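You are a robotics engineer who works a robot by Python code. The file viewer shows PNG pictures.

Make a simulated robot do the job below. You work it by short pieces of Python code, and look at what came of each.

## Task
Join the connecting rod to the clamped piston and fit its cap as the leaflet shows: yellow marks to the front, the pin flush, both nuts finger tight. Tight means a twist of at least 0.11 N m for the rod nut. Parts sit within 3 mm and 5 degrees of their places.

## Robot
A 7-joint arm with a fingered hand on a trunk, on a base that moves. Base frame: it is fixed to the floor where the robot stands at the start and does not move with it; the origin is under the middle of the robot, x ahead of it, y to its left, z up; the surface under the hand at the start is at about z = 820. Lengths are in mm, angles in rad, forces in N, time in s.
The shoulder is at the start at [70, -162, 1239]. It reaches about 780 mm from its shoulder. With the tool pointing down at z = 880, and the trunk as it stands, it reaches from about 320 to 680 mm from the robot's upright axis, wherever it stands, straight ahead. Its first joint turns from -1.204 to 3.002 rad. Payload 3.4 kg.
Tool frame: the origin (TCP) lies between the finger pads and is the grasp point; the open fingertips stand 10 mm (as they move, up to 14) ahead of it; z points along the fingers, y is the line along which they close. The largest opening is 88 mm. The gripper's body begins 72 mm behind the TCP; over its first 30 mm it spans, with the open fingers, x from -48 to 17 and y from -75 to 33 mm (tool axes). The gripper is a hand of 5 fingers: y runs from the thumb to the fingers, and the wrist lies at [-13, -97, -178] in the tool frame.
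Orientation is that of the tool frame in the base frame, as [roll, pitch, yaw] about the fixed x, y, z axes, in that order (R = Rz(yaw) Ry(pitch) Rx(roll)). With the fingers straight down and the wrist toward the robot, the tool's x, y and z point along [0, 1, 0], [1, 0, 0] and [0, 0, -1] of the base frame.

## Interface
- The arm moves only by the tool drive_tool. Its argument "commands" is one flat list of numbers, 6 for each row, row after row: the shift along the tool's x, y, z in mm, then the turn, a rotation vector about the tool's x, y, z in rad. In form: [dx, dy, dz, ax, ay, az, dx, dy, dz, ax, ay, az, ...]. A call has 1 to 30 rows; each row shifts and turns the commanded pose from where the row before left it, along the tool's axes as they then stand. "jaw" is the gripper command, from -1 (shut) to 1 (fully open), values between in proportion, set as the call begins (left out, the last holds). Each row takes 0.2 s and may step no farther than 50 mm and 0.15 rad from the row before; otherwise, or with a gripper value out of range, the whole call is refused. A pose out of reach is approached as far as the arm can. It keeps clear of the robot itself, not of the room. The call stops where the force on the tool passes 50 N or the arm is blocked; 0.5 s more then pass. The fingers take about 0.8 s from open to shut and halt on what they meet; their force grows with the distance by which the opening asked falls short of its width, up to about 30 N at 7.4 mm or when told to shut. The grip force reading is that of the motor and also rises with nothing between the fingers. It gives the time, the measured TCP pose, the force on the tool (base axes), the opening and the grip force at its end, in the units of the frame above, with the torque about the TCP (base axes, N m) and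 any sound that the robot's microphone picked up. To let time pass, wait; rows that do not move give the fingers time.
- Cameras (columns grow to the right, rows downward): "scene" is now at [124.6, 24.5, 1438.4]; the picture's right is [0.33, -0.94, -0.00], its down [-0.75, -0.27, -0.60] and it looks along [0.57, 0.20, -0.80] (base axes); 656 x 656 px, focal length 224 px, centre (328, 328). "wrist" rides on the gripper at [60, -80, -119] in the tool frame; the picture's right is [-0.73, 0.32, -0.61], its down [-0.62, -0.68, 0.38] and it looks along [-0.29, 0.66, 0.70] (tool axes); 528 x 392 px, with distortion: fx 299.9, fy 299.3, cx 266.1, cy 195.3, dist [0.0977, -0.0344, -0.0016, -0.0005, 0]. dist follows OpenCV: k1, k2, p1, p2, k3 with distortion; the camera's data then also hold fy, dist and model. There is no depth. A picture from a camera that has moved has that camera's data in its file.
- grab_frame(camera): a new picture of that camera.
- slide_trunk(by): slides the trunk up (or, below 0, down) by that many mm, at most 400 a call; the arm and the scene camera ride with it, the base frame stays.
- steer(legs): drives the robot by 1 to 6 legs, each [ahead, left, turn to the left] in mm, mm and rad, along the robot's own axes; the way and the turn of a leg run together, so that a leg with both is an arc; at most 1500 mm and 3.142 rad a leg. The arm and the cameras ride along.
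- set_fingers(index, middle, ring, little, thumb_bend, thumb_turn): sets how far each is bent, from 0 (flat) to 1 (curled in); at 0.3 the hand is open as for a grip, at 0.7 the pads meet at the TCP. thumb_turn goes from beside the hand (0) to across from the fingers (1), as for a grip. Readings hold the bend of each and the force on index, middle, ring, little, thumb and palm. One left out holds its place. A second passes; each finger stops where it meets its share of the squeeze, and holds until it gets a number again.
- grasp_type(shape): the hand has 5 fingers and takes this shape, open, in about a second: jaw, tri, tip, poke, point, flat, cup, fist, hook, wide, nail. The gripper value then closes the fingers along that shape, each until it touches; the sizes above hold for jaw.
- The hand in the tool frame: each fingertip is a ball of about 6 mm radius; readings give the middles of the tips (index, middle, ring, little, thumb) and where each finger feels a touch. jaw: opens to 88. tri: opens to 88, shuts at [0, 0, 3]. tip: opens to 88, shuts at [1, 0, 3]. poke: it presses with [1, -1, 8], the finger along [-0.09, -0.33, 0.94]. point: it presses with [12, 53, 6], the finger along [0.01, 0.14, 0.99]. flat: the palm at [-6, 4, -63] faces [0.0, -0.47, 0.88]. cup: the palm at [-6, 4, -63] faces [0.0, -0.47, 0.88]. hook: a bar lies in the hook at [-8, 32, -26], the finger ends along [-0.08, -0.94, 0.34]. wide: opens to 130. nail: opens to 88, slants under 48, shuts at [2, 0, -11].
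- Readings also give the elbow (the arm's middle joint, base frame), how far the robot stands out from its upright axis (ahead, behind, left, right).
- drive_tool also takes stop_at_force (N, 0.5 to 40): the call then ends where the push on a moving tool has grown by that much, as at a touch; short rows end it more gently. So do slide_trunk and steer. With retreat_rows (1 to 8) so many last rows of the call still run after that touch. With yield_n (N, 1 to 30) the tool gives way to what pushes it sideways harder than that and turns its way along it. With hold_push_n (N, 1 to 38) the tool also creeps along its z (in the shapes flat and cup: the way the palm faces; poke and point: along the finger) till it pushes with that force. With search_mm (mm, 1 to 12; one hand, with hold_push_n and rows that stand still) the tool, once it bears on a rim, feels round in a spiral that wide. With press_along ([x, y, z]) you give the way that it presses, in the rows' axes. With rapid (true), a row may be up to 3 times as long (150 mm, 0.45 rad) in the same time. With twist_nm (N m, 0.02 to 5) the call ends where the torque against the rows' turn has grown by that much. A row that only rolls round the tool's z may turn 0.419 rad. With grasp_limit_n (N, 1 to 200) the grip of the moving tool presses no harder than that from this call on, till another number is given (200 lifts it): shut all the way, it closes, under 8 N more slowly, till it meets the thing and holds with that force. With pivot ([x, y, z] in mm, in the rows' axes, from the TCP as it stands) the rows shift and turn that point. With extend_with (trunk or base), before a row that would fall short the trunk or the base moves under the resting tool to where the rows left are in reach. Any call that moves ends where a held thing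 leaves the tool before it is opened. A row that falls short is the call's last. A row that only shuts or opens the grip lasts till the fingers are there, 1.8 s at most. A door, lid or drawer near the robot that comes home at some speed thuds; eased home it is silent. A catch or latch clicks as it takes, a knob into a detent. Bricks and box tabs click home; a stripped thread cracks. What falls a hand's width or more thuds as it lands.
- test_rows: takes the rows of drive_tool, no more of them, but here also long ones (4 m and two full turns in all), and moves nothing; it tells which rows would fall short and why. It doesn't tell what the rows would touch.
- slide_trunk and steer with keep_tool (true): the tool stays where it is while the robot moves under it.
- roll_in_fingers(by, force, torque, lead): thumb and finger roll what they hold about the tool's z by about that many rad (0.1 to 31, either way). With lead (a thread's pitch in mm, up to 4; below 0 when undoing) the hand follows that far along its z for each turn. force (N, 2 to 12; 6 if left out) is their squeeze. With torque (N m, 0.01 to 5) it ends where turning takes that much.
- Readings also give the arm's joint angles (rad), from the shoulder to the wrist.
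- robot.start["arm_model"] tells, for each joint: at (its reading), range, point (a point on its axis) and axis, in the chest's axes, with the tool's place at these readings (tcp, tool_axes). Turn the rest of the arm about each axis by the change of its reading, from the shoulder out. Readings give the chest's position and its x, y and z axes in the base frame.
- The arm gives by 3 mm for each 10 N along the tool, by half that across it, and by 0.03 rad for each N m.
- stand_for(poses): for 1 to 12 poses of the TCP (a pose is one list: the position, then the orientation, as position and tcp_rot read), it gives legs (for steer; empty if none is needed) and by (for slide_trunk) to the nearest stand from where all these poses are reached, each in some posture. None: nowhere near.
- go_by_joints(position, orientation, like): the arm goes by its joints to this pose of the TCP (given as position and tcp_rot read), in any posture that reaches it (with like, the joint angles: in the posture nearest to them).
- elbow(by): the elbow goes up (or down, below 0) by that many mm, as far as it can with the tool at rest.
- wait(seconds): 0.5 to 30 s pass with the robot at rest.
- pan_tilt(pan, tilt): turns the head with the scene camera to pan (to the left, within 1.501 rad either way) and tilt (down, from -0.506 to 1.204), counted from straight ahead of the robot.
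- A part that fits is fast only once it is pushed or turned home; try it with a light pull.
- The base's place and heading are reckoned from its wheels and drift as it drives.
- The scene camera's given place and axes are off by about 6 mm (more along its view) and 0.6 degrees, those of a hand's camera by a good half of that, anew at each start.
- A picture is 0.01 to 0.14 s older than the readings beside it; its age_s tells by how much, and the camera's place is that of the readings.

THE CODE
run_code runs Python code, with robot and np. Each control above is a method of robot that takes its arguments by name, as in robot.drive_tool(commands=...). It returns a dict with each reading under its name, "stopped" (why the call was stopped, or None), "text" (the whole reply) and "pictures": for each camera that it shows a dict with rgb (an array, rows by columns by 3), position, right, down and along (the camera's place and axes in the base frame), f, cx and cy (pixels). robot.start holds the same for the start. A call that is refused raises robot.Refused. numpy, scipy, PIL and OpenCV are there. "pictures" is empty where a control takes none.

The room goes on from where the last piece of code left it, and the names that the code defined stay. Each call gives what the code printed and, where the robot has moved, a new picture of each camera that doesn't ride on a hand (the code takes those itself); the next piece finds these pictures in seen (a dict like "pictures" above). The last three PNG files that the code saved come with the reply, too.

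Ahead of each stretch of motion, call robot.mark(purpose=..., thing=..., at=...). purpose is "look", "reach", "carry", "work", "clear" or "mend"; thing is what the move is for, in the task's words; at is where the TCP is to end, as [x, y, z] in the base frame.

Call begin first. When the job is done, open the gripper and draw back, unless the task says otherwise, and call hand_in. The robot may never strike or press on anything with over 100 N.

Request:
begin()

```text
The code runs in /workdir/runs/start0.
clock: 0.0
position: [456.9, 9.1, 1165.1]
tcp_rot: [-3.141, -0.001, 1.572]
force: [0.1, 1.1, -0.1]
wrist_torque: [0.04, 0.02, 0.0]
gripper_width: 87.3
finger_force: 0.1
shape: jaw
bend: [0.3, 0.3, 0.3, 0.3, 0.3, 0.97]
finger forces: [0.1, 0.1, 0.0, 0.1, 0.1, 0.1]
fingertips: [[4.9, 49.5, 1.7], [-9.4, 50.7, 3.6], [-23.0, 49.6, -0.4], [-35.1, 47.8, -15.7], [-1.0, -49.6, 1.6]]
joint angles: [2.091, 0.417, -1.765, 2.056, -1.789, 1.41, -1.475]
elbow: [328.7, -261.3, 1379.5]
trunk travel left (down, up): [-725.0, 215.0]
robot x, y, heading: [2.1, 0.4, -0.001]
stands out: [521.0, 261.0, 261.0, 323.0]
chest position: [0.3, -1.7, 1238.2]
chest axes: [[1.0, 0.0, -0.0008], [0.0, 1.0, 0.0011], [0.0008, -0.0011, 1.0]]
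head pan, tilt: [0.34, 0.922]
at 0 s; pictures: scene
```

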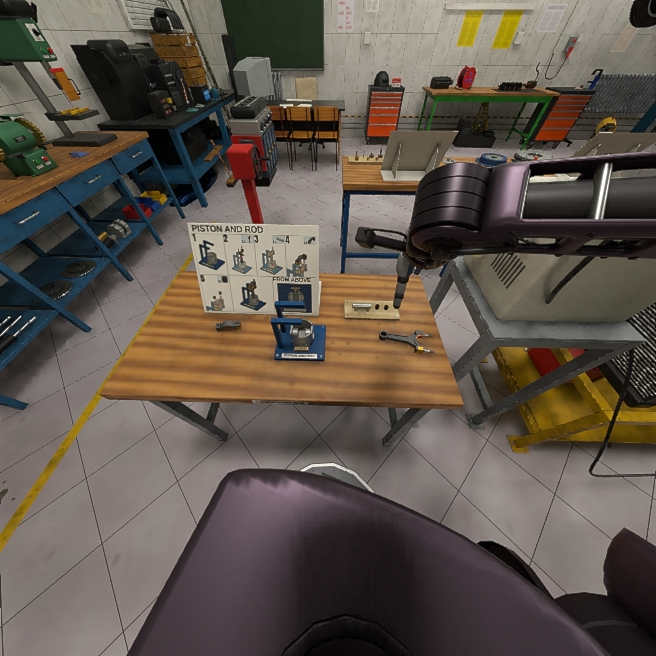

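```python
from PIL import Image
import cv2, json
print(robot.start.keys())
for k,v in robot.start.items():
    if k not in('pictures','text'): print(k, v)
sc=robot.grab_frame(camera='scene')
wr=robot.grab_frame(camera='wrist')
print(sc.keys())
S=sc['pictures']['scene']; W=wr['pictures']['wrist']
for P in (S,W):
    print({k:v for k,v in P.items() if k!='rgb'})
def crop(P,x0,y0,x1,y1,s,name):
    im=Image.fromarray(P['rgb'][y0:y1,x0:x1]).resize(((x1-x0)*s,(y1-y0)*s),Image.LANCZOS); im.save(name)
crop(S,180,215,330,325,8,'a.png')
crop(S,200,280,450,380,5,'b.png')
crop(W,0,0,528,392,2,'c.png')
```

```text
dict_keys(['stopped', 'text', 'clock', 'position', 'tcp_rot', 'force', 'wrist_torque', 'gripper_width', 'finger_force', 'shape', 'bend', 'finger forces', 'fingertips', 'joint angles', 'elbow', 'trunk travel left (down, up)', 'robot x, y, heading', 'stands out', 'chest position', 'chest axes', 'head pan, tilt', 'pictures', 'arm_model'])
stopped None
clock 0.0
position [456.9, 9.1, 1165.1]
tcp_rot [-3.141, -0.001, 1.572]
force [0.1, 1.1, -0.1]
wrist_torque [0.04, 0.02, 0.0]
gripper_width 87.3
finger_force 0.1
shape jaw
bend [0.3, 0.3, 0.3, 0.3, 0.3, 0.97]
finger forces [0.1, 0.1, 0.0, 0.1, 0.1, 0.1]
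fingertips [[4.9, 49.5, 1.7], [-9.4, 50.7, 3.6], [-23.0, 49.6, -0.4], [-35.1, 47.8, -15.7], [-1.0, -49.6, 1.6]]
joint angles [2.091, 0.417, -1.765, 2.056, -1.789, 1.41, -1.475]
elbow [328.7, -261.3, 1379.5]
trunk travel left (down, up) [-725.0, 215.0]
robot x, y, heading [2.1, 0.4, -0.001]
stands out [521.0, 261.0, 261.0, 323.0]
chest position [0.3, -1.7, 1238.2]
chest axes [[1.0, 0.0, -0.0008], [0.0, 1.0, 0.0011], [0.0008, -0.0011, 1.0]]
head pan, tilt [0.34, 0.922]
arm_model {'at': [2.09073, 0.41766, -1.76453, 2.0553, -1.78896, 1.40988, -1.47498], 'range': [[-1.15192, 2.96706], [-0.40143, 2.56563], [-2.56563, 2.56563], [0.03491, 2.51327], [-2.86234, 2.86234], [-1.41372, 1.41372], [-3.00197, 3.00197]], 'point': [[69.0, -93.8, 0.2], [69.0, -160.3, 0.2], [142.5, -197.9, 42.4], [326.5, -259.9, 141.7], [354.2, -176.1, 138.1], [357.9, -1.7, 105.2], [391.0, -1.8, 61.3]], 'axis': [[0.0, -1.0, 0.0011], [0.4976, -0.0009, -0.8674], [0.7929, -0.4051, 0.4552], [-0.4206, 0.1769, 0.8899], [0.0209, 0.9824, -0.1854], [-0.7945, -0.0962, -0.5996], [0.6024, -0.0004, -0.7982]], 'slides': [False, False, False, False, False, False, False], 'tcp': [454.9, 10.8, -72.5], 'tool_axes': [[-0.0002, 1.0, -0.0007], [1.0, 0.0002, 0.0008], [0.0008, -0.0007, -1.0]]}
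dict_keys(['stopped', 'text', 'taken', 'pictures'])
{'position': array([ 124.6,   24.5, 1438.4]), 'right': array([ 0.3341, -0.9425, -0.0013]), 'down': array([-0.7511, -0.2655, -0.6044]), 'along': array([ 0.5693,  0.2029, -0.7967]), 'f': 224.5, 'cx': 328.0, 'cy': 328.0, 'age_s': 0.038}
{'position': array([ 377. ,   67. , 1284.4]), 'right': array([ 0.3242, -0.7266,  0.6058]), 'down': array([-0.6821, -0.6233, -0.3825]), 'along': array([ 0.6555, -0.2891, -0.6977]), 'f': 299.9, 'cx': 266.1, 'cy': 195.3, 'fy': 299.3, 'dist': array([ 0.0977, -0.0344, -0.0016, -0.0005,  0.    ]), 'model': 'radial', 'age_s': 0.036}
at 0 s; pictures: a.png, b.png, c.png
```

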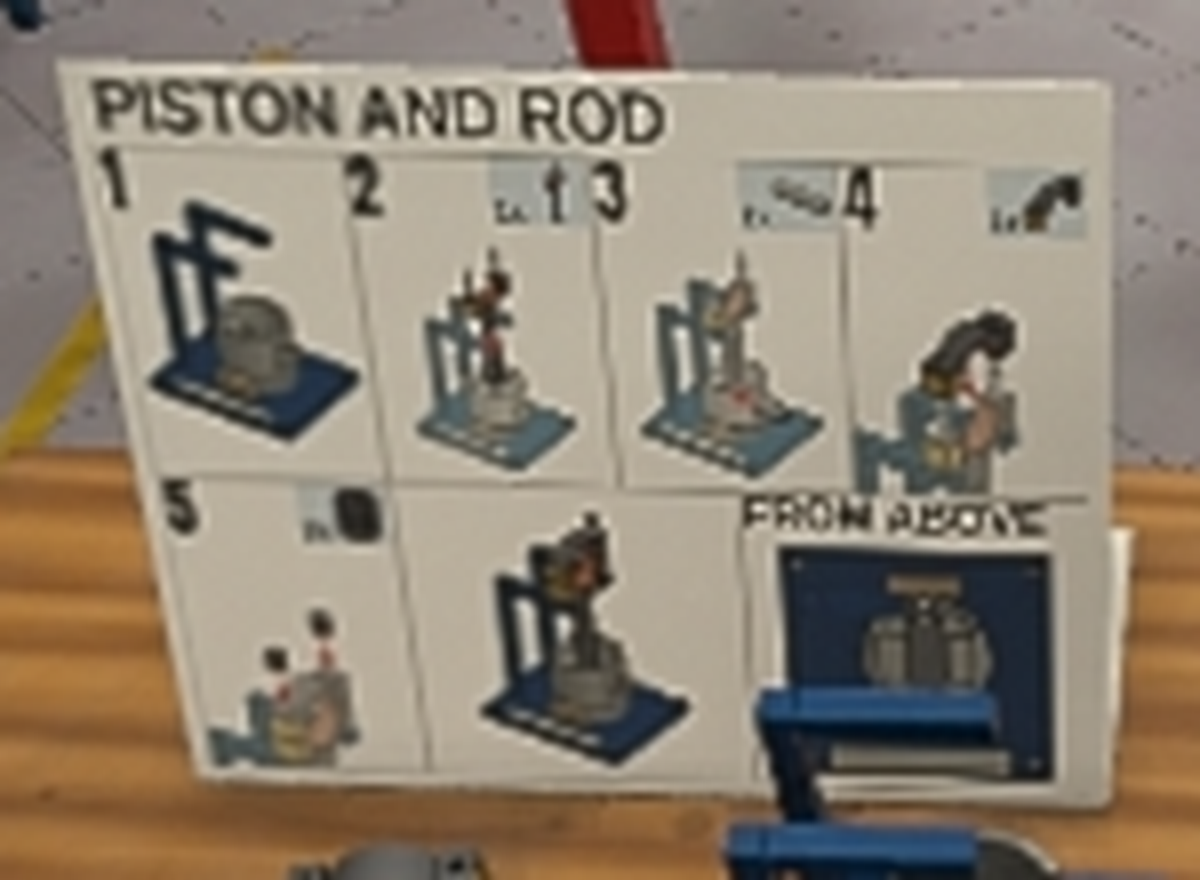

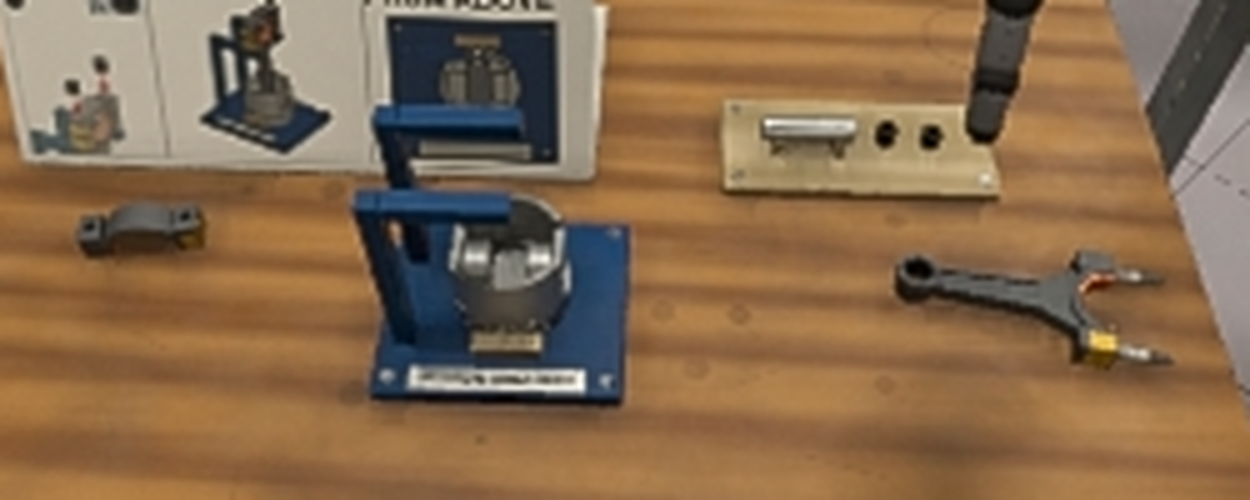

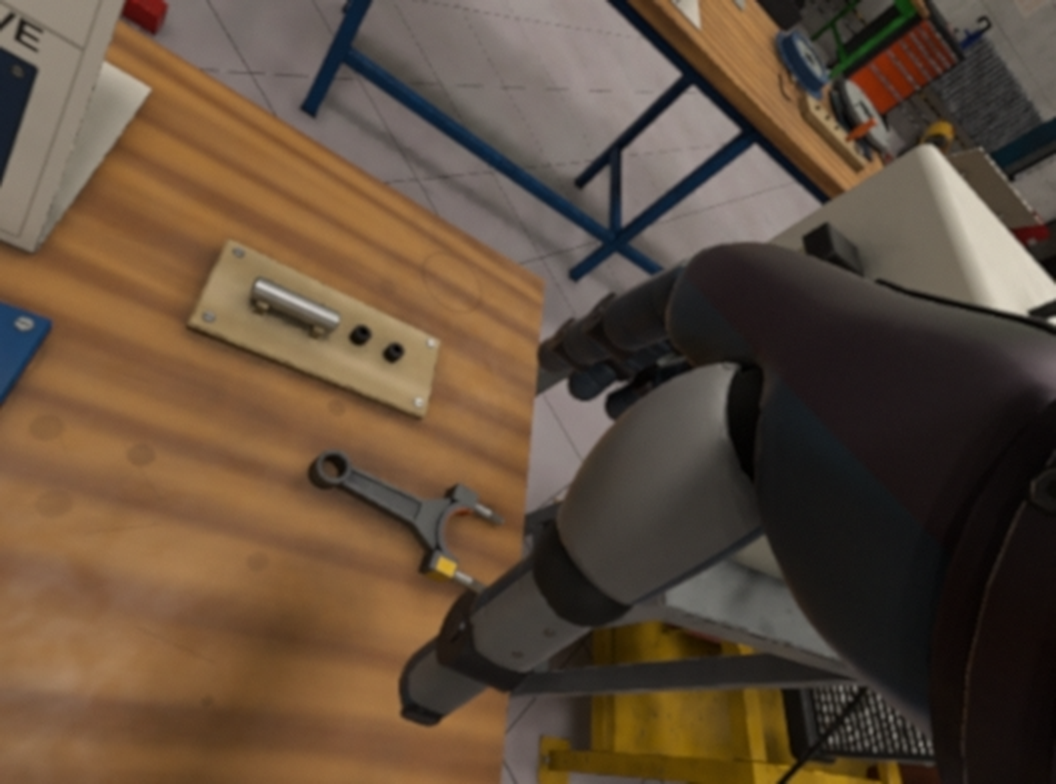

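```python
from scipy.spatial.transform import Rotation as Rot
def ray(P,u,v):
    if 'dist' in P:
        K=np.array([[P['f'],0,P['cx']],[0,P['fy'],P['cy']],[0,0,1]])
        x,y=cv2.undistortPoints(np.array([[[u,v]]],float),K,np.array(P['dist']))[0,0]
    else:
        x,y=(u-P['cx'])/P['f'],(v-P['cy'])/P['f']
    d=x*np.array(P['right'])+y*np.array(P['down'])+np.array(P['along'])
    return np.array(P['position']),d/np.linalg.norm(d)
def onz(P,u,v,z):
    o,d=ray(P,u,v); return o+d*(z-o[2])/d[2]
def proj(P,X):
    X=np.atleast_2d(np.array(X,float))-P['position']
    c=np.stack([X@P['right'],X@P['down'],X@P['along']],1)
    x,y=c[:,0]/c[:,2],c[:,1]/c[:,2]
    if 'dist' in P:
        k1,k2,p1,p2,k3=P['dist']; r2=x*x+y*y; q=1+k1*r2+k2*r2*r2+k3*r2**3
        x,y=x*q+2*p1*x*y+p2*(r2+2*x*x), y*q+p1*(r2+2*y*y)+2*p2*x*y
        return np.stack([P['f']*x+P['cx'],P['fy']*y+P['cy']],1)
    return np.stack([P['f']*x+P['cx'],P['f']*y+P['cy']],1)
def tri(obs):
    A=np.zeros((3,3));b=np.zeros(3);R=[]
    for P,u,v in obs:
        o,d=ray(P,u,v);M=np.eye(3)-np.outer(d,d);A+=M;b+=M@o;R.append((o,M))
    X=np.linalg.solve(A,b); return X,[round(float(np.linalg.norm(M@(X-o))),2) for o,M in R]
def avg(cam,n=8):
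    ims=[]
    for i in range(n):
        P=robot.grab_frame(camera=cam)['pictures'][cam]; ims.append(P['rgb'].astype(float))
    P=dict(P); P['rgb']=np.clip(np.mean(ims,0),0,255).astype(np.uint8); return P
np.set_printoptions(precision=2,suppress=True,linewidth=150)
S0=avg('scene');W0=avg('wrist')
for n,(u,v) in dict(tfl=(102,396),tfr=(463,405),tbr=(418,274),jfl=(274,359.5),jfr=(325,360),jbr=(326,325),cap=(228,326),small=(383,336),big=(420,342),trl=(345,318),trr=(400,319),lfl=(204,312),lfr=(319,315)).items():
    print(n,onz(S0,u,v,820))
print(tri([(S0,383.2,334),(W0,166,233)]), tri([(S0,377,306.5),(W0,180,167.5)]), tri([(S0,386.4,307),(W0,197,176)]),tri([(S0,347.5,315.5),(W0,104.5,158.5)]),tri([(S0,397,316),(W0,209,201)]),tri([(S0,323,326.5),(W0,12.5,162)]))
crop(S0,260,290,340,370,12,'a.png')
crop(S0,185,220,325,320,9,'b.png')
crop(W0,80,110,270,310,6,'c.png')
```

```text
tfl [128.05 701.56 820.  ]
tfr [ 440.08 -255.48  820.  ]
tbr [963.16 -80.88 820.  ]
jfl [393.77 299.84 820.  ]
jfr [445.26 148.94 820.  ]
jbr [576.56 192.97 820.  ]
cap [458.67 513.35 820.  ]
small [596.31  -3.8  820.  ]
big [ 612.98 -123.55  820.  ]
trl [629.08 139.65 820.  ]
trr [689.93 -46.49 820.  ]
lfl [484.59 634.27 820.  ]
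lfr [611.27 232.4  820.  ]
(array([611.39,  -0.14, 809.27]), [3.4, 3.4]) (array([750.55,  48.21, 788.54]), [4.11, 4.11]) (array([765.23,  12.41, 782.86]), [3.77, 3.77]) (array([657.04, 143.41, 804.4 ]), [5.98, 5.98]) (array([737.66, -36.04, 777.89]), [2.5, 2.5]) (array([559.25, 202.92, 833.42]), [5.98, 5.98])
at 0 s; pictures: a.png, b.png, c.png
```

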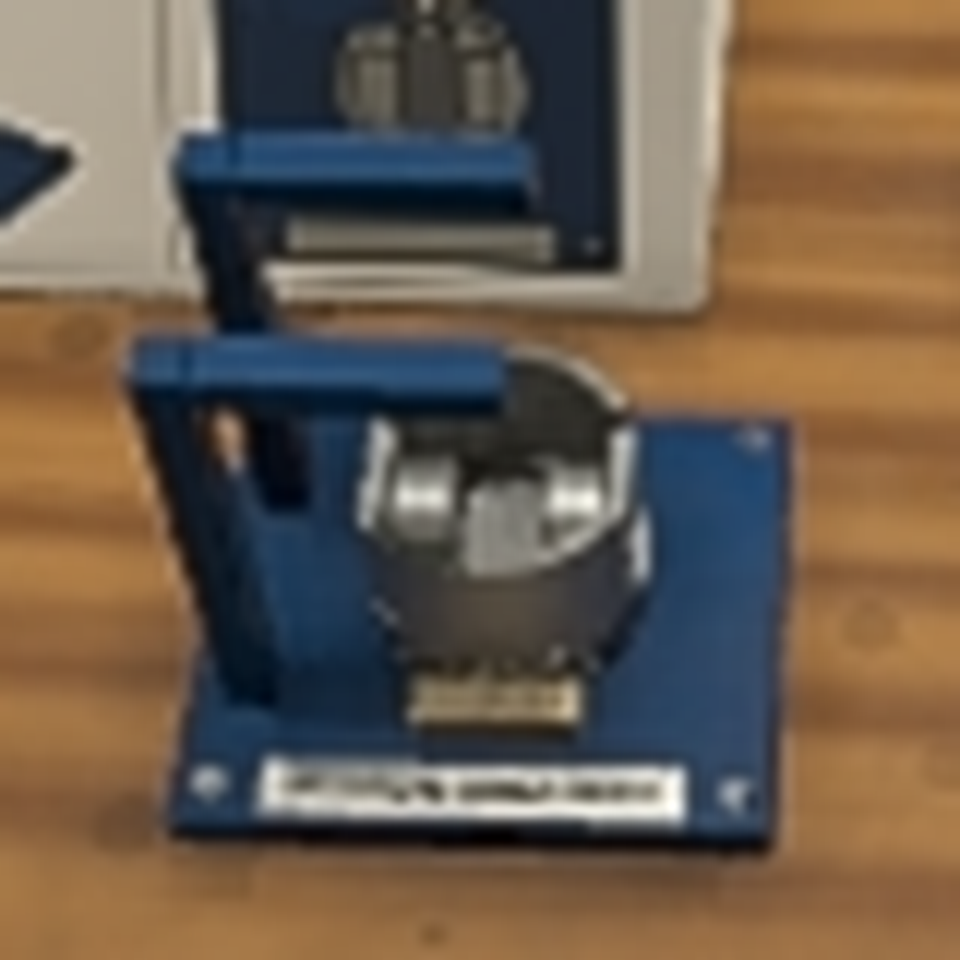

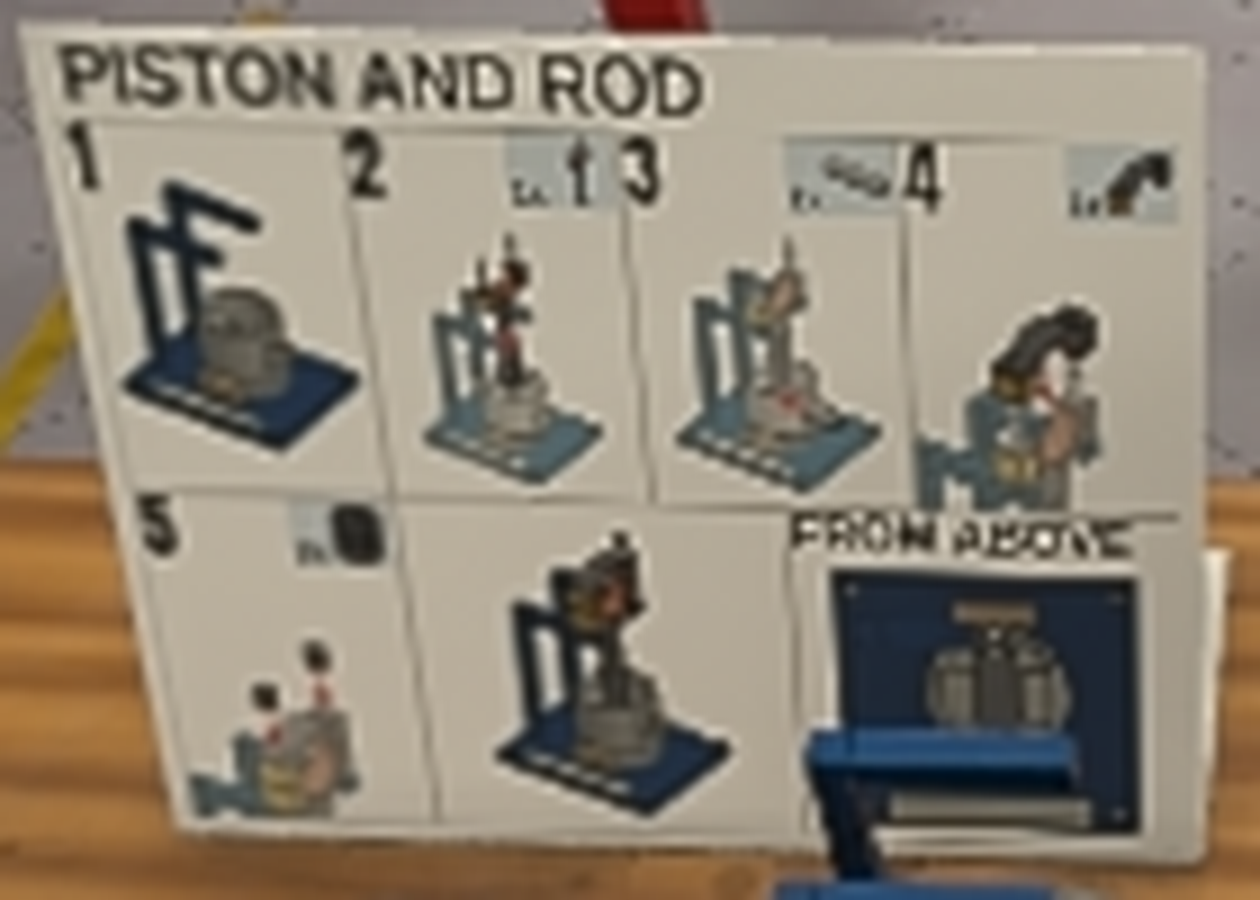

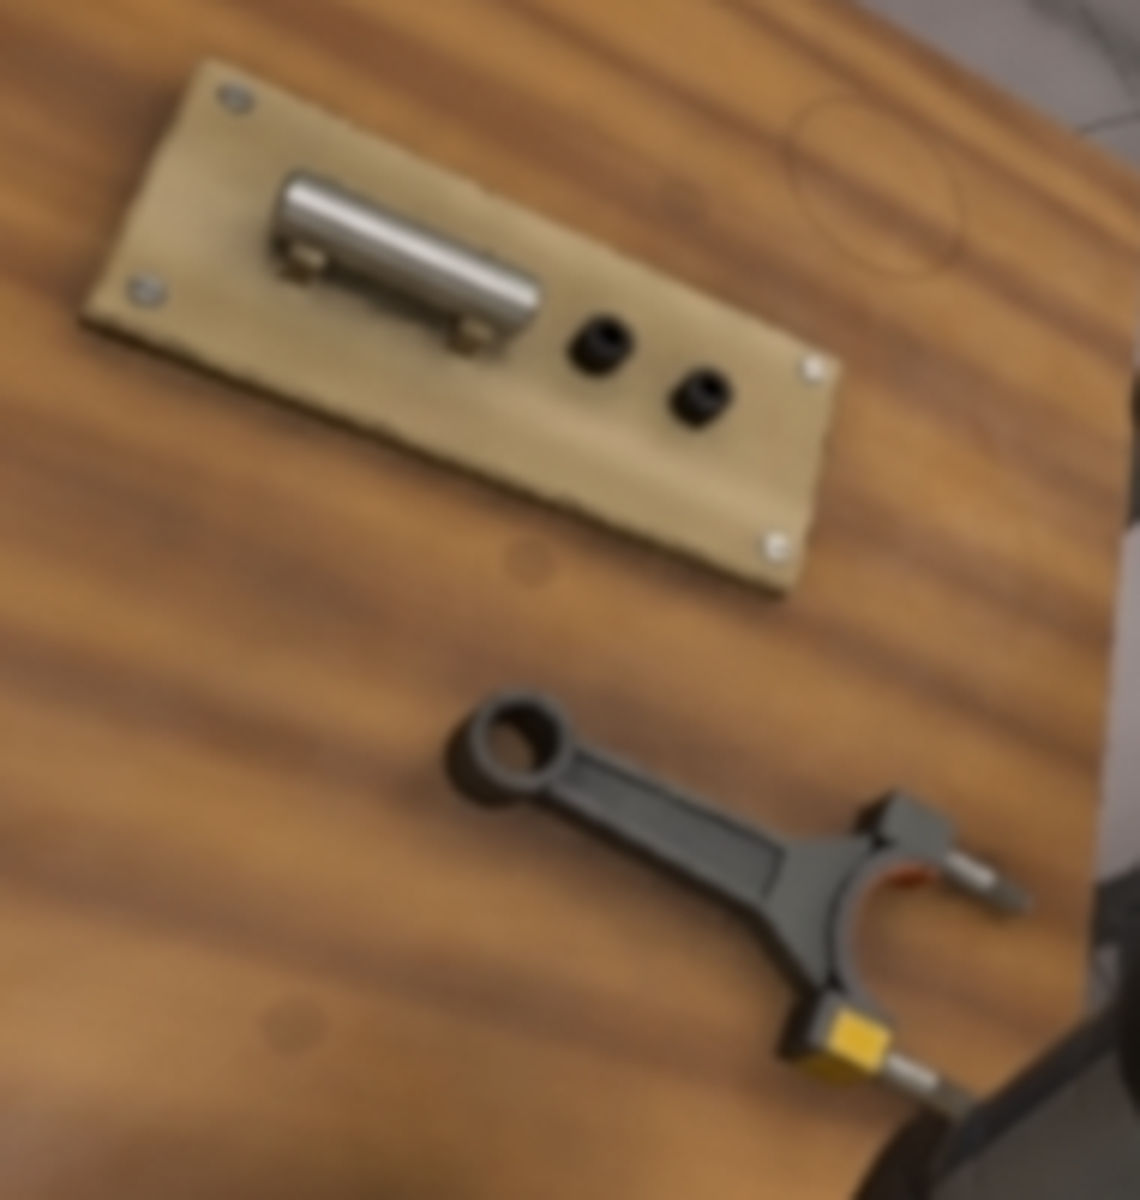

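```python
th=0.32
def T2(X,th_=None):
    t=th if th_ is None else th_
    X=np.array(X,float); c,s=np.cos(t),np.sin(t)
    return np.array([c*X[0]+s*X[1],-s*X[0]+c*X[1],X[2]])
def vert(P,uv0,z0,uv1):
    B=onz(P,*uv0,z0); o,d=ray(P,*uv1)
    t=((B-o)[:2]@d[:2])/(d[:2]@d[:2]); return B,o+t*d
A=lambda x,y:(260+x/12-.5,290+y/12-.5)
for b,t in (((255,700),(160,380)),((285,505),(205,175))):
    B,Tp=vert(S0,A(*b),830,A(*t)); print(T2(B),T2(Tp))
for z in (950,965):
  print(z,[T2(onz(S0,*A(*p),z)) for p in ((135,345),(135,378),(505,350),(505,380),(180,135),(180,168),(532,143),(532,172))])
print([T2(onz(S0,*A(*p),830)) for p in ((168,822),(778,835),(795,420))])
print([T2(onz(S0,*A(*p),875)) for p in ((500,575),(500,345),(360,490),(640,480))])
C=lambda x,y:(80+x/6-.5,110+y/6-.5)
for n,p,z in (('small',(522,738),842),('bossB_out_top',(900,795),842),('bossB2',(955,828),842),('yel',(858,1040),842),('yel out',(875,1075),842),('studB tip',(1025,905),831),('studB root',(945,860),831),('studF root',(885,1060),831),('pinL',(290,200),845),('pinR',(530,310),845),('nut1',(605,335),840),('nut2',(703,390),840)):
    print(n,T2(onz(W0,*C(*p),z)))
print(robot.stand_for.__doc__)
```

```text
[505.07 143.38 830.  ] [505.57 142.17 964.68]
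[569.32 144.48 830.  ] [570.03 142.49 963.42]
950 [array([527.77, 154.75, 950.  ]), array([517.82, 153.01, 950.  ]), array([527.95,  67.51, 950.  ]), array([518.91,  66.68, 950.  ]), array([596.11, 155.42, 950.  ]), array([584.82, 153.55, 950.  ]), array([595.06,  66.92, 950.  ]), array([585.17,  66.07, 950.  ])]
965 [array([515.43, 149.51, 965.  ]), array([505.78, 147.82, 965.  ]), array([515.61,  64.95, 965.  ]), array([506.84,  64.14, 965.  ]), array([581.67, 150.16, 965.  ]), array([570.73, 148.35, 965.  ]), array([580.66,  64.38, 965.  ]), array([571.06,  63.55, 965.  ])]
[array([467.77, 160.32, 830.  ]), array([467.11,   3.18, 830.  ]), array([602.36,   2.44, 830.  ])]
[array([515.58,  74.79, 875.  ]), array([591.41,  81.85, 875.  ]), array([541.75, 113.76, 875.  ]), array([546.43,  41.03, 875.  ])]
small [ 567.15 -180.22  842.  ]
bossB_out_top [ 586.82 -290.87  842.  ]
bossB2 [ 582.67 -310.91  842.  ]
yel [ 514.87 -290.03  842.  ]
yel out [ 507.05 -296.86  842.  ]
studB tip [ 571.27 -345.73  831.  ]
studB root [ 576.83 -315.36  831.  ]
studF root [ 514.88 -305.28  831.  ]
pinL [689.49 -83.61 845.  ]
pinR [ 689.1  -148.89  845.  ]
nut1 [ 695.58 -172.01  840.  ]
nut2 [ 692.08 -204.32  840.  ]
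None
at 0 s; pictures: none, as the robot has not moved
```

```python
from scipy.optimize import least_squares
AM=robot.start['arm_model']
q0=np.array(AM['at']); RNG=np.array(AM['range']); PT=np.array(AM['point']); AX=np.array(AM['axis']); AX/=np.linalg.norm(AX,axis=1)[:,None]
def fk(q,pts=False):
    R=np.eye(3);t=np.zeros(3);L=[]
    for i in range(7):
        L.append(R@PT[i]+t)
        Ri=Rot.from_rotvec(AX[i]*(q[i]-q0[i])).as_matrix()
        t=t+R@(PT[i]-Ri@PT[i]);R=R@Ri
    p=R@np.array(AM['tcp'])+t;Rt=R@np.array(AM['tool_axes']).T
    return (p,Rt,np.array(L)) if pts else (p,Rt)
def ik(p,R,qs,w=0.3):
    def f(q):
        pp,RR=fk(q)
        m=(q-RNG.mean(1))/(RNG[:,1]-RNG[:,0])*2
        return np.r_[pp-p,300*Rot.from_matrix(RR@R.T).as_rotvec(),w*(q-qs),1.0*m**4]
    r=least_squares(f,np.clip(qs,RNG[:,0]+1e-3,RNG[:,1]-1e-3),bounds=(RNG[:,0],RNG[:,1]))
    return r.x,np.linalg.norm(r.fun[:6])
Rz=lambda a:Rot.from_rotvec([0,0,a]).as_matrix()
Rx=lambda a:Rot.from_rotvec([a,0,0]).as_matrix()
Ry=lambda a:Rot.from_rotvec([0,a,0]).as_matrix()
RD=np.array([[0,1,0],[1,0,0],[0,0,-1.]]).T
d2r=np.pi/180
poses={'rod45':((545,-300,832),Rx(45*d2r)@RD),'rod60':((545,-300,832),Rx(60*d2r)@RD),'rod0':((545,-300,832),RD),
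'pl45':((543,75,980),Rx(-45*d2r)@RD),'pl45h':((543,75,1060),Rx(-45*d2r)@RD),'pl30h':((543,75,1060),Rx(-30*d2r)@RD),'pl60h':((543,75,1060),Rx(-60*d2r)@RD),'pl90':((543,75,980),Rx(-90*d2r)@RD),
'pin':((690,-135,840),RD),'pin30':((690,-135,840),Rx(30*d2r)@RD),'ins':((543,10,865),RD),'ins30':((543,10,865),Rx(30*d2r)@RD),
'cap_u':((597,343,835),RD),'cap_v':((597,343,835),Rz(np.pi/2)@RD),'capp_-v':((543,75,1060),Rz(-np.pi/2)@RD),'capp_u':((543,75,1060),RD),'nut':((695,-204,835),RD),'nutp':((513,75,1040),RD),'nutp_v':((513,75,1040),Rz(np.pi/2)@RD)}
for st in ((20,130,1238),(20,200,1238)):
    print(st)
    for n,(p,R) in poses.items():
        q,e=ik(np.array(p)-st,R,q0); print('  ',n,q,round(e,1), fk(q,True)[2][3]+st)
```

```text
(20, 130, 1238)
   rod45 [ 0.97  0.79 -2.3   0.2  -2.51 -1.17 -1.04] 33.7 [ 270.99 -234.12 1091.4 ]
   rod60 [ 0.89  0.8  -2.12  0.2  -2.51 -1.29 -0.96] 63.3 [ 260.51 -235.8  1081.46]
   rod0 [ 1.17  1.1  -1.86  1.15 -1.57  0.27 -3.  ] 0.8 [ 238.4  -292.72 1167.19]
   pl45 [ 1.91 -0.17 -2.52  1.61 -1.86  1.34 -1.58] 0.0 [ 380.62   39.13 1318.07]
   pl45h [ 2.14 -0.15 -2.48  1.69 -1.72  1.31 -1.7 ] 0.0 [ 355.52   33.49 1383.62]
   pl30h [ 2.14  0.06 -2.38  1.79 -1.82  1.22 -1.6 ] 0.0 [ 360.11  -28.98 1389.03]
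   pl60h [ 2.1  -0.3  -2.57  1.59 -1.67  1.41 -1.81] 7.4 [ 350.9    77.22 1365.08]
   pl90 [ 1.83 -0.25 -2.57  1.36 -1.93  1.41 -2.18] 147.7 [ 381.12   60.54 1289.68]
   pin [ 1.19  0.47 -1.69  0.58 -1.66  0.49 -2.92] 0.0 [ 354.95 -146.23 1128.47]
   pin30 [ 0.95  0.66 -1.13  0.84 -1.57  0.55 -3.  ] 54.3 [ 308.07 -198.52 1097.06]
   ins [ 1.3   0.69 -1.9   1.76 -2.62  0.99 -1.6 ] 0.0 [ 331.98 -207.21 1161.47]
   ins30 [ 0.87  0.88 -1.37  1.67 -2.4   0.5  -1.91] 0.0 [ 259.27 -251.11 1102.32]
   cap_u [ 1.06 -0.4  -1.57  0.53 -2.64  0.95 -1.85] 24.1 [ 327.77  116.48 1105.34]
   cap_v [ 1.35 -0.29 -2.57  0.56 -2.86 -0.57 -1.69] 69.8 [ 368.95   71.92 1152.19]
   capp_-v [ 2.12 -0.13 -2.57  1.33 -0.99  1.41 -0.61] 1.4 [ 360.52   26.15 1377.27]
   capp_u [ 1.96  0.53 -2.08  1.95 -2.06  1.1  -1.54] 0.0 [ 352.65 -164.27 1331.94]
   nut [ 1.19  0.58 -1.74  0.6  -1.57  0.43 -3.  ] 25.1 [ 342.04 -175.26 1132.51]
   nutp [ 1.95  0.54 -2.12  2.08 -2.15  1.12 -1.4 ] 0.0 [ 352.37 -166.91 1328.84]
   nutp_v [ 2.15  0.47 -2.57  2.05 -1.75  0.07 -3.  ] 96.6 [ 337.96 -155.74 1374.33]
(20, 200, 1238)
   rod45 [ 0.97  0.87 -2.26  0.2  -2.55 -1.17 -1.05] 73.7 [ 257.99 -181.75 1101.76]
   rod60 [ 0.89  0.88 -2.05  0.2  -2.58 -1.29 -0.95] 103.4 [ 248.22 -183.19 1092.66]
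   rod0 [ 1.2   1.13 -1.93  1.09 -1.57  0.22 -3.  ] 37.5 [ 230.48 -228.65 1173.38]
   pl45 [ 1.94  0.02 -2.57  1.77 -2.02  1.33 -1.54] 0.0 [ 386.16   49.08 1326.81]
   pl45h [ 2.17  0.04 -2.54  1.85 -1.88  1.29 -1.66] 0.0 [ 358.04   43.44 1392.65]
   pl30h [ 2.15  0.29 -2.41  1.92 -1.97  1.23 -1.64] 0.0 [ 353.26  -28.73 1385.63]
   pl60h [ 2.12 -0.08 -2.57  1.76 -1.84  1.41 -1.78] 15.6 [ 363.46   79.92 1377.15]
   pl90 [ 1.01 -0.39 -2.57  0.03 -2.46  1.41 -2.63] 96.6 [ 314.31  170.19 1069.63]
   pin [ 1.2   0.6  -1.73  0.63 -1.57  0.44 -3.  ] 20.9 [ 340.22 -110.54 1135.6 ]
   pin30 [ 1.18  0.5  -2.51  0.2  -2.63 -0.76 -0.88] 46.1 [ 339.11  -93.26 1111.79]
   ins [ 1.2   0.88 -1.76  1.76 -2.6   0.89 -1.8 ] 0.0 [ 290.22 -181.41 1155.49]
   ins30 [ 1.09  1.01 -1.69  1.59 -2.1   0.26 -2.09] 0.0 [ 253.97 -207.01 1147.99]
   cap_u [ 1.21 -0.24 -1.93  0.75 -2.34  0.92 -1.69] 0.0 [ 360.4   138.38 1125.  ]
   cap_v [ 1.38 -0.17 -2.57  0.63 -2.86 -0.63 -1.76] 50.5 [ 380.81  106.84 1157.2 ]
   capp_-v [ 2.14  0.06 -2.57  1.48 -1.14  1.39 -0.61] 0.0 [ 361.78   35.54 1385.93]
   capp_u [ 1.92  0.77 -2.02  2.   -2.09  1.09 -1.73] 0.0 [ 318.99 -156.38 1308.19]
   nut [ 1.2   0.69 -1.77  0.65 -1.57  0.38 -3.  ] 53.5 [ 326.06 -134.43 1139.72]
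   nutp [ 1.9   0.8  -2.06  2.13 -2.19  1.13 -1.61] 0.0 [ 313.73 -164.97 1300.26]
   nutp_v [ 2.14  0.65 -2.57  2.11 -1.88  0.17 -3.  ] 120.0 [ 316.27 -134.9  1357.  ]
at 0 s; pictures: none, as the robot has not moved
```

```python
import time
KX=[np.array([[0,-a[2],a[1]],[a[2],0,-a[0]],[-a[1],a[0],0]]) for a in AX]; KX2=[k@k for k in KX]
TA=np.array(AM['tool_axes']).T; TC=np.array(AM['tcp'])
def fkJ(q):
    R=np.eye(3);t=np.zeros(3);L=np.zeros((7,3));Wa=np.zeros((7,3))
    for i in range(7):
        L[i]=R@PT[i]+t;Wa[i]=R@AX[i];d=q[i]-q0[i]
        Ri=np.eye(3)+np.sin(d)*KX[i]+(1-np.cos(d))*KX2[i]
        t=t+R@(PT[i]-Ri@PT[i]);R=R@Ri
    p=R@TC+t
    return p,R@TA,np.vstack([np.cross(Wa,p-L).T,300*Wa.T]),L
def rv(R):
    v=np.array([R[2,1]-R[1,2],R[0,2]-R[2,0],R[1,0]-R[0,1]])/2; s=np.linalg.norm(v); a=np.arctan2(s,(np.trace(R)-1)/2)
    return v*(a/s if s>1e-9 else 1)
LO=RNG[:,0]+0.12;HI=RNG[:,1]-0.12; LO[3]=0.5
def ik2(p,R,qs,zr=None,it=40,z0=1150.):
    # p relative to chest xy, absolute z; chest height free within zr
    q=qs.copy();z=np.clip(z0,*zr)
    lo=np.r_[LO,zr[0]/300];hi=np.r_[HI,zr[1]/300+1e-9];x=np.clip(np.r_[q,z/300],lo,hi)
    for k in range(it):
        pp,RR,J,L=fkJ(x[:7]);pp=pp+[0,0,x[7]*300]
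        e=np.r_[p-pp,300*rv(R@RR.T)];J=np.c_[J,[0,0,300,0,0,0]]
        if np.linalg.norm(e)<0.3:break
        act=np.ones(8,bool)
        for _ in range(3):
            Ja=J*act;dx=Ja.T@np.linalg.solve(Ja@Ja.T+300*np.eye(6),e)
            bad=((x<=lo+1e-9)&(dx<0))|((x>=hi-1e-9)&(dx>0))
            if not bad.any():break
            act&=~bad
        m=np.abs(dx).max(); x=np.clip(x+dx*min(1,0.4/max(m,1e-9)),lo,hi)
    return x[:7],x[7]*300,np.linalg.norm(e)
P2={'rod30':((545,-300,836),Rx(30*d2r)@RD),'rod45':((545,-300,836),Rx(45*d2r)@RD),'pl60':((543,75,1000),Rx(-60*d2r)@RD),'pl45':((543,75,1000),Rx(-45*d2r)@RD),
'pin':((690,-135,840),RD),'ins':((543,10,865),RD),'cap_u':((597,343,835),RD),'capp_-v':((543,75,1030),Rz(-np.pi/2)@RD),'cap_v':((597,343,835),Rz(np.pi/2)@RD),'capp_u':((543,75,1030),RD),'nut':((695,-204,835),RD),'nutp':((513,75,1030),RD)}
seeds=[np.array([1.6,0.6,-1.9,1.5,-2.0,0.6,-1.7]),np.array([1.2,0.8,-1.8,1.3,-2.3,-0.4,-1.3])]
t0=time.time();print(list(P2))
for h in (-0.32,0,0.3):
  for v in (0,80,160,240):
    out=[]
    for n,(p,R) in P2.items():
        pr=Rz(-h)@(np.array(p)-[40,v,0]);best=min((ik2(pr,Rz(-h)@R,s,(1000,1350)) for s in seeds),key=lambda r:round(r[2]))
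        out.append('%3d/%4d'%(best[2],best[1]))
    print(h,v,' '.join(out))
print(time.time()-t0)
```

```text
['rod30', 'rod45', 'pl60', 'pl45', 'pin', 'ins', 'cap_u', 'capp_-v', 'cap_v', 'capp_u', 'nut', 'nutp']
-0.32 0   0/1039   0/1000 138/1000  99/1000   0/1120   0/1131 247/1000 145/1256 276/1167   0/1237   0/1110   0/1231
-0.32 80   0/1233   0/1134  86/1000  47/1000   0/1120   0/1138 163/1078 103/1151 162/1000   0/1239   5/1039   0/1234
-0.32 160  25/1191  25/1091  36/1000   0/1052   5/1046   0/1145 103/1000  34/1328 123/1026   0/1241  45/1000   0/1235
-0.32 240  63/1145  71/1057   0/1073   0/1235  47/1003   0/1151  16/1010  12/1350  70/1000   0/1246  87/1004   0/1241
0 0   0/1264   0/1221 129/1000  63/1000   0/1145   0/1137 121/1000  59/1350 123/1000   0/1232   0/1150   0/1235
0 80   0/1257   0/1188  40/1000   0/1110   0/1154   0/1142  44/1000  33/1350  81/1000   0/1235   0/1153   0/1233
0 160   0/1190   3/1099  41/1000   0/1086   0/1158   0/1149   0/1101  24/1350  82/1120   0/1239  12/1065   0/1237
0 240  39/1146  56/1066  64/1000  13/1000  15/1044   0/1161   0/1117  22/1350  77/1317   0/1251  55/1232   0/1249
0.3 0   0/1250   0/1220 111/1000  63/1163   0/1144   0/1144  23/1009  41/1350 103/1100   0/1244   0/1153   0/1249
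0.3 80   0/1251   0/1191 121/1147  72/1350   0/1159   0/1146   0/1103  36/1350  77/1246   0/1247   0/1175   0/1254
0.3 160   0/1192   1/1087 122/1350  75/1350   0/1182   0/1157   0/1117  41/1350  57/1287   0/1251   6/1087   0/1259
0.3 240  50/1092  53/1072 113/1350  69/1350   7/1280   0/1176   0/1124  48/1350  43/1350   0/1271  27/1227   0/1270
3.374549388885498
at 0 s; pictures: none, as the robot has not moved
```

```python
def B2(X):  # table frame -> base
    return Rz(th)@np.array(X,float)
def show(r,keys=('stopped','position','tcp_rot','force','wrist_torque','gripper_width','finger_force','joint angles','robot x, y, heading','chest position')):
    for k in keys:
        if k in r: print(k,r[k],end='; ')
    print(' table pos',T2(r['position']))
tgt=B2([40,130,0]); d=tgt-np.array([2.1,0.4,0]); a=0.321
vv=(a/2)/np.sin(a/2)*Rz(-a/2)@d
robot.mark(purpose='reach',thing='connecting rod',at=B2([495,139,1165]).tolist())
r=robot.steer(legs=[[float(vv[0]),float(vv[1]),a]]); show(r); print(r['text'])
S1=avg('scene');W1=avg('wrist');r1=r
crop(W1,0,0,528,392,2,'a.png')
crop(S1,330,220,600,420,5,'b.png')
```

```text
stopped None; position [426.7, 285.7, 1165.2]; tcp_rot [-3.14, -0.004, 1.895]; force [0.2, -0.1, -0.2]; wrist_torque [0.03, 0.02, 0.0]; gripper_width 87.3; finger_force 0.0; joint angles [2.091, 0.419, -1.765, 2.054, -1.789, 1.408, -1.477]; robot x, y, heading [-3.4, 136.6, 0.329]; chest position [-3.2, 132.2, 1238.7];  table pos [ 494.91  136.97 1165.2 ]
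clock: 1.6
position: [426.7, 285.7, 1165.2]
tcp_rot: [-3.14, -0.004, 1.895]
force: [0.2, -0.1, -0.2]
wrist_torque: [0.03, 0.02, 0.0]
gripper_width: 87.3
finger_force: 0.0
shape: jaw
bend: [0.3, 0.3, 0.3, 0.3, 0.3, 0.97]
finger forces: [0.0, 0.0, 0.1, 0.1, 0.0, 0.0]
fingertips: [[4.9, 49.5, 1.7], [-9.4, 50.7, 3.6], [-23.0, 49.6, -0.4], [-35.1, 47.8, -15.7], [-1.0, -49.6, 1.6]]
joint angles: [2.091, 0.419, -1.765, 2.054, -1.789, 1.408, -1.477]
elbow: [386.7, -5.7, 1379.9]
trunk travel left (down, up): [-725.0, 215.0]
robot x, y, heading: [-3.4, 136.6, 0.329]
stands out: [521.0, 261.0, 261.0, 326.0]
chest position: [-3.2, 132.2, 1238.7]
chest axes: [[0.9474, 0.32, -0.0005], [-0.32, 0.9474, 0.0034], [0.0016, -0.003, 1.0]]
head pan, tilt: [0.34, 0.922]
at 2 s; pictures: scene, a.png, b.png
```

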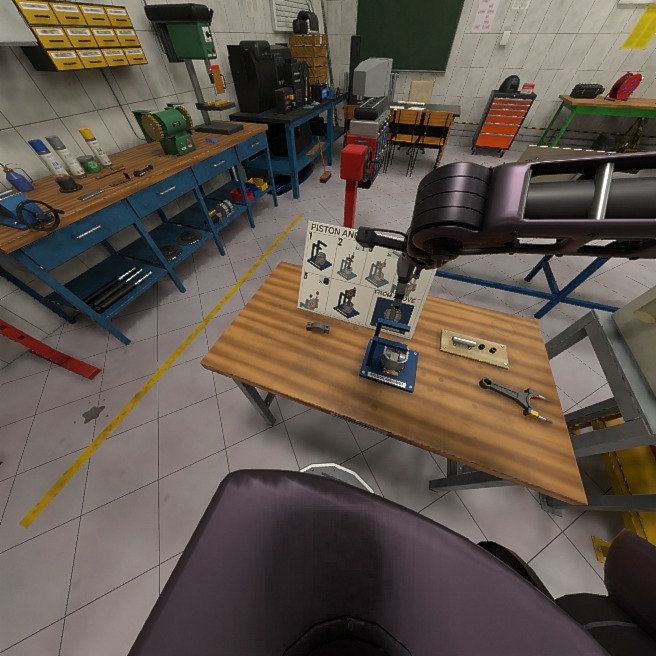

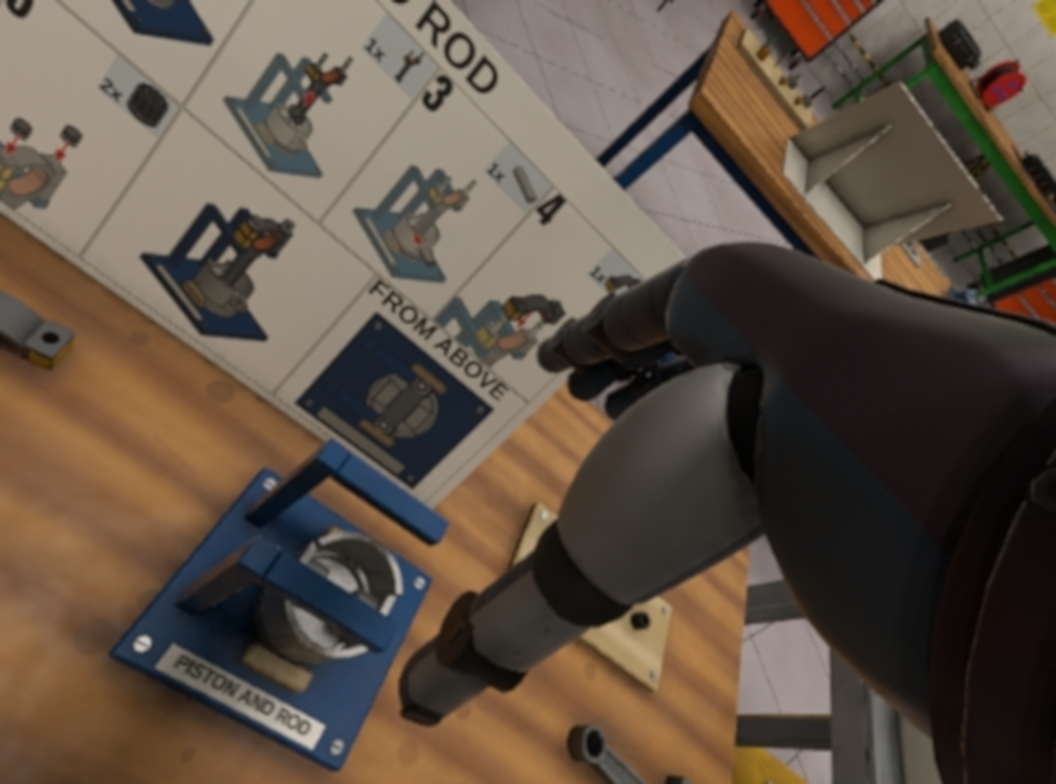

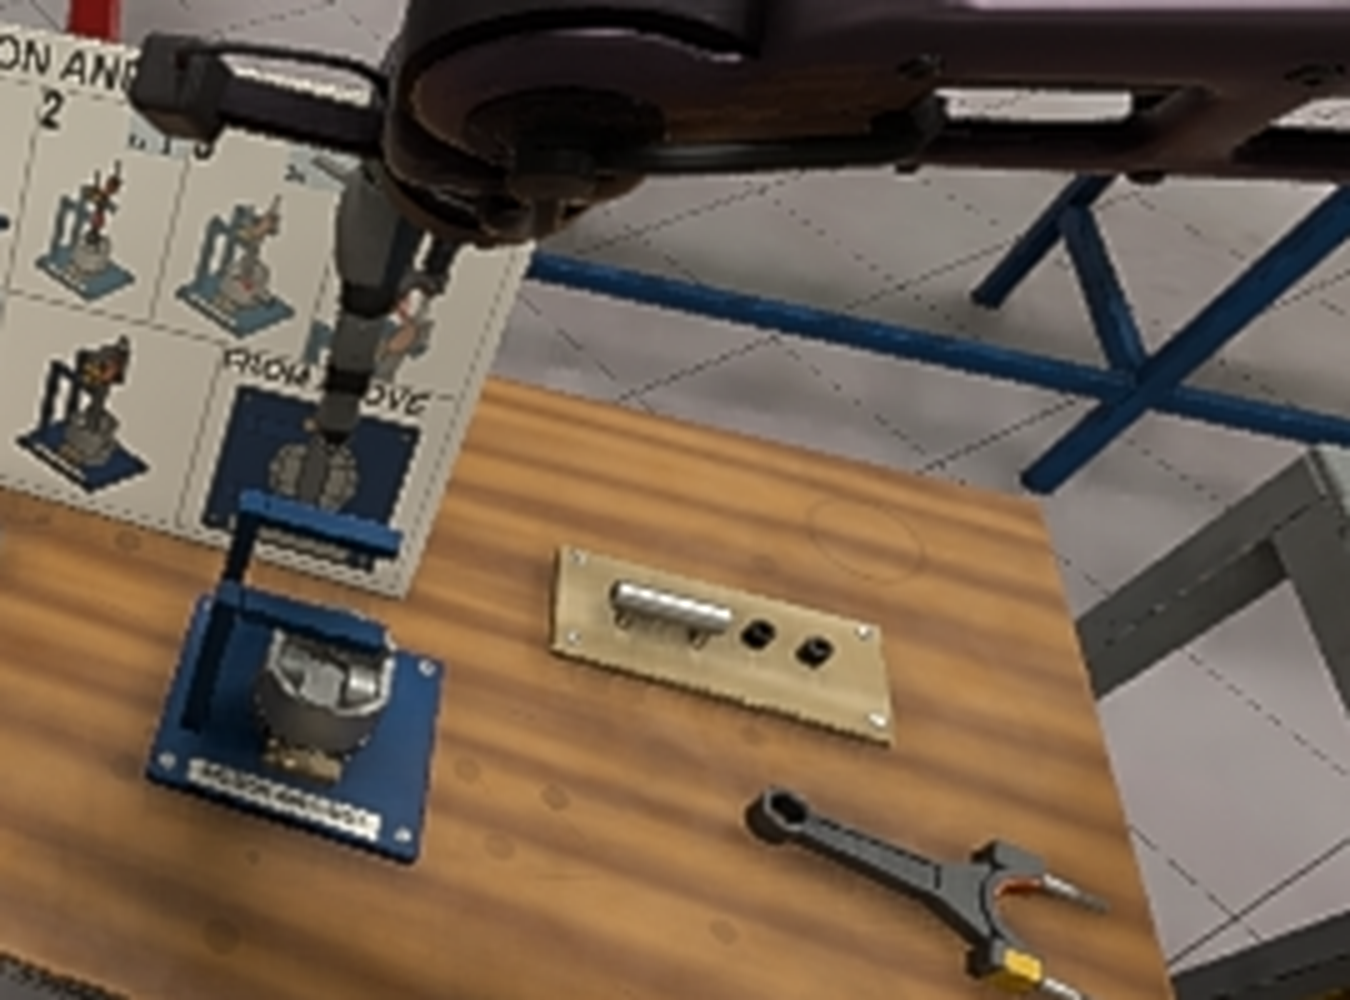

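```python
def vview(P,target,scale,size=(1200,900),up=(0,0,1),name=None):
    # virtual camera at same place looking at target; scale = px per mm at target
    o=np.array(P['position']);al=np.array(target,float)-o;D=np.linalg.norm(al);al/=D
    ri=np.cross(al,up);ri/=np.linalg.norm(ri);dn=np.cross(al,ri);f=scale*D
    w,h=size;uu,vv=np.meshgrid(np.arange(w),np.arange(h))
    X=o+(al[None]+(uu.ravel()-w/2)[:,None]/f*ri+(vv.ravel()-h/2)[:,None]/f*dn)*100
    m=proj(P,X).reshape(h,w,2).astype(np.float32)
    im=cv2.remap(P['rgb'],m[...,0],m[...,1],cv2.INTER_CUBIC)
    V=dict(rgb=im,position=o,right=ri,down=dn,along=al,f=f,cx=w/2,cy=h/2)
    if name: Image.fromarray(im).save(name)
    return V
def plane(P,O,ex,ey,w,h,s):
    uu,vv=np.meshgrid(np.arange(int(w*s)),np.arange(int(h*s)))
    X=np.array(O)+uu.ravel()[:,None]/s*np.array(ex)+vv.ravel()[:,None]/s*np.array(ey)
    m=proj(P,X).reshape(int(h*s),int(w*s),2).astype(np.float32)
    return cv2.remap(P['rgb'],m[...,0],m[...,1],cv2.INTER_CUBIC)
def sharp(im,s=4,k=1.0,g=0.8):
    f=im.astype(np.float32);f=f+k*(f-cv2.GaussianBlur(f,(0,0),s));return (255*(np.clip(f,0,255)/255)**g).astype(np.uint8)
im=plane(W1,B2([700,470,1100]),B2([0,-1,0]),B2([-0.17,0,-0.985]),460,300,3.4)
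Image.fromarray(sharp(im)).save('a.png')
V=vview(W1,B2([535,80,880]),5,(1100,1000));Image.fromarray(sharp(V['rgb'],5)).save('b.png')
V=vview(S1,B2([535,80,880]),5,(1100,1000));Image.fromarray(sharp(V['rgb'],8,0.5)).save('c.png')
```

```text
at 2 s; pictures: a.png, b.png, c.png
```

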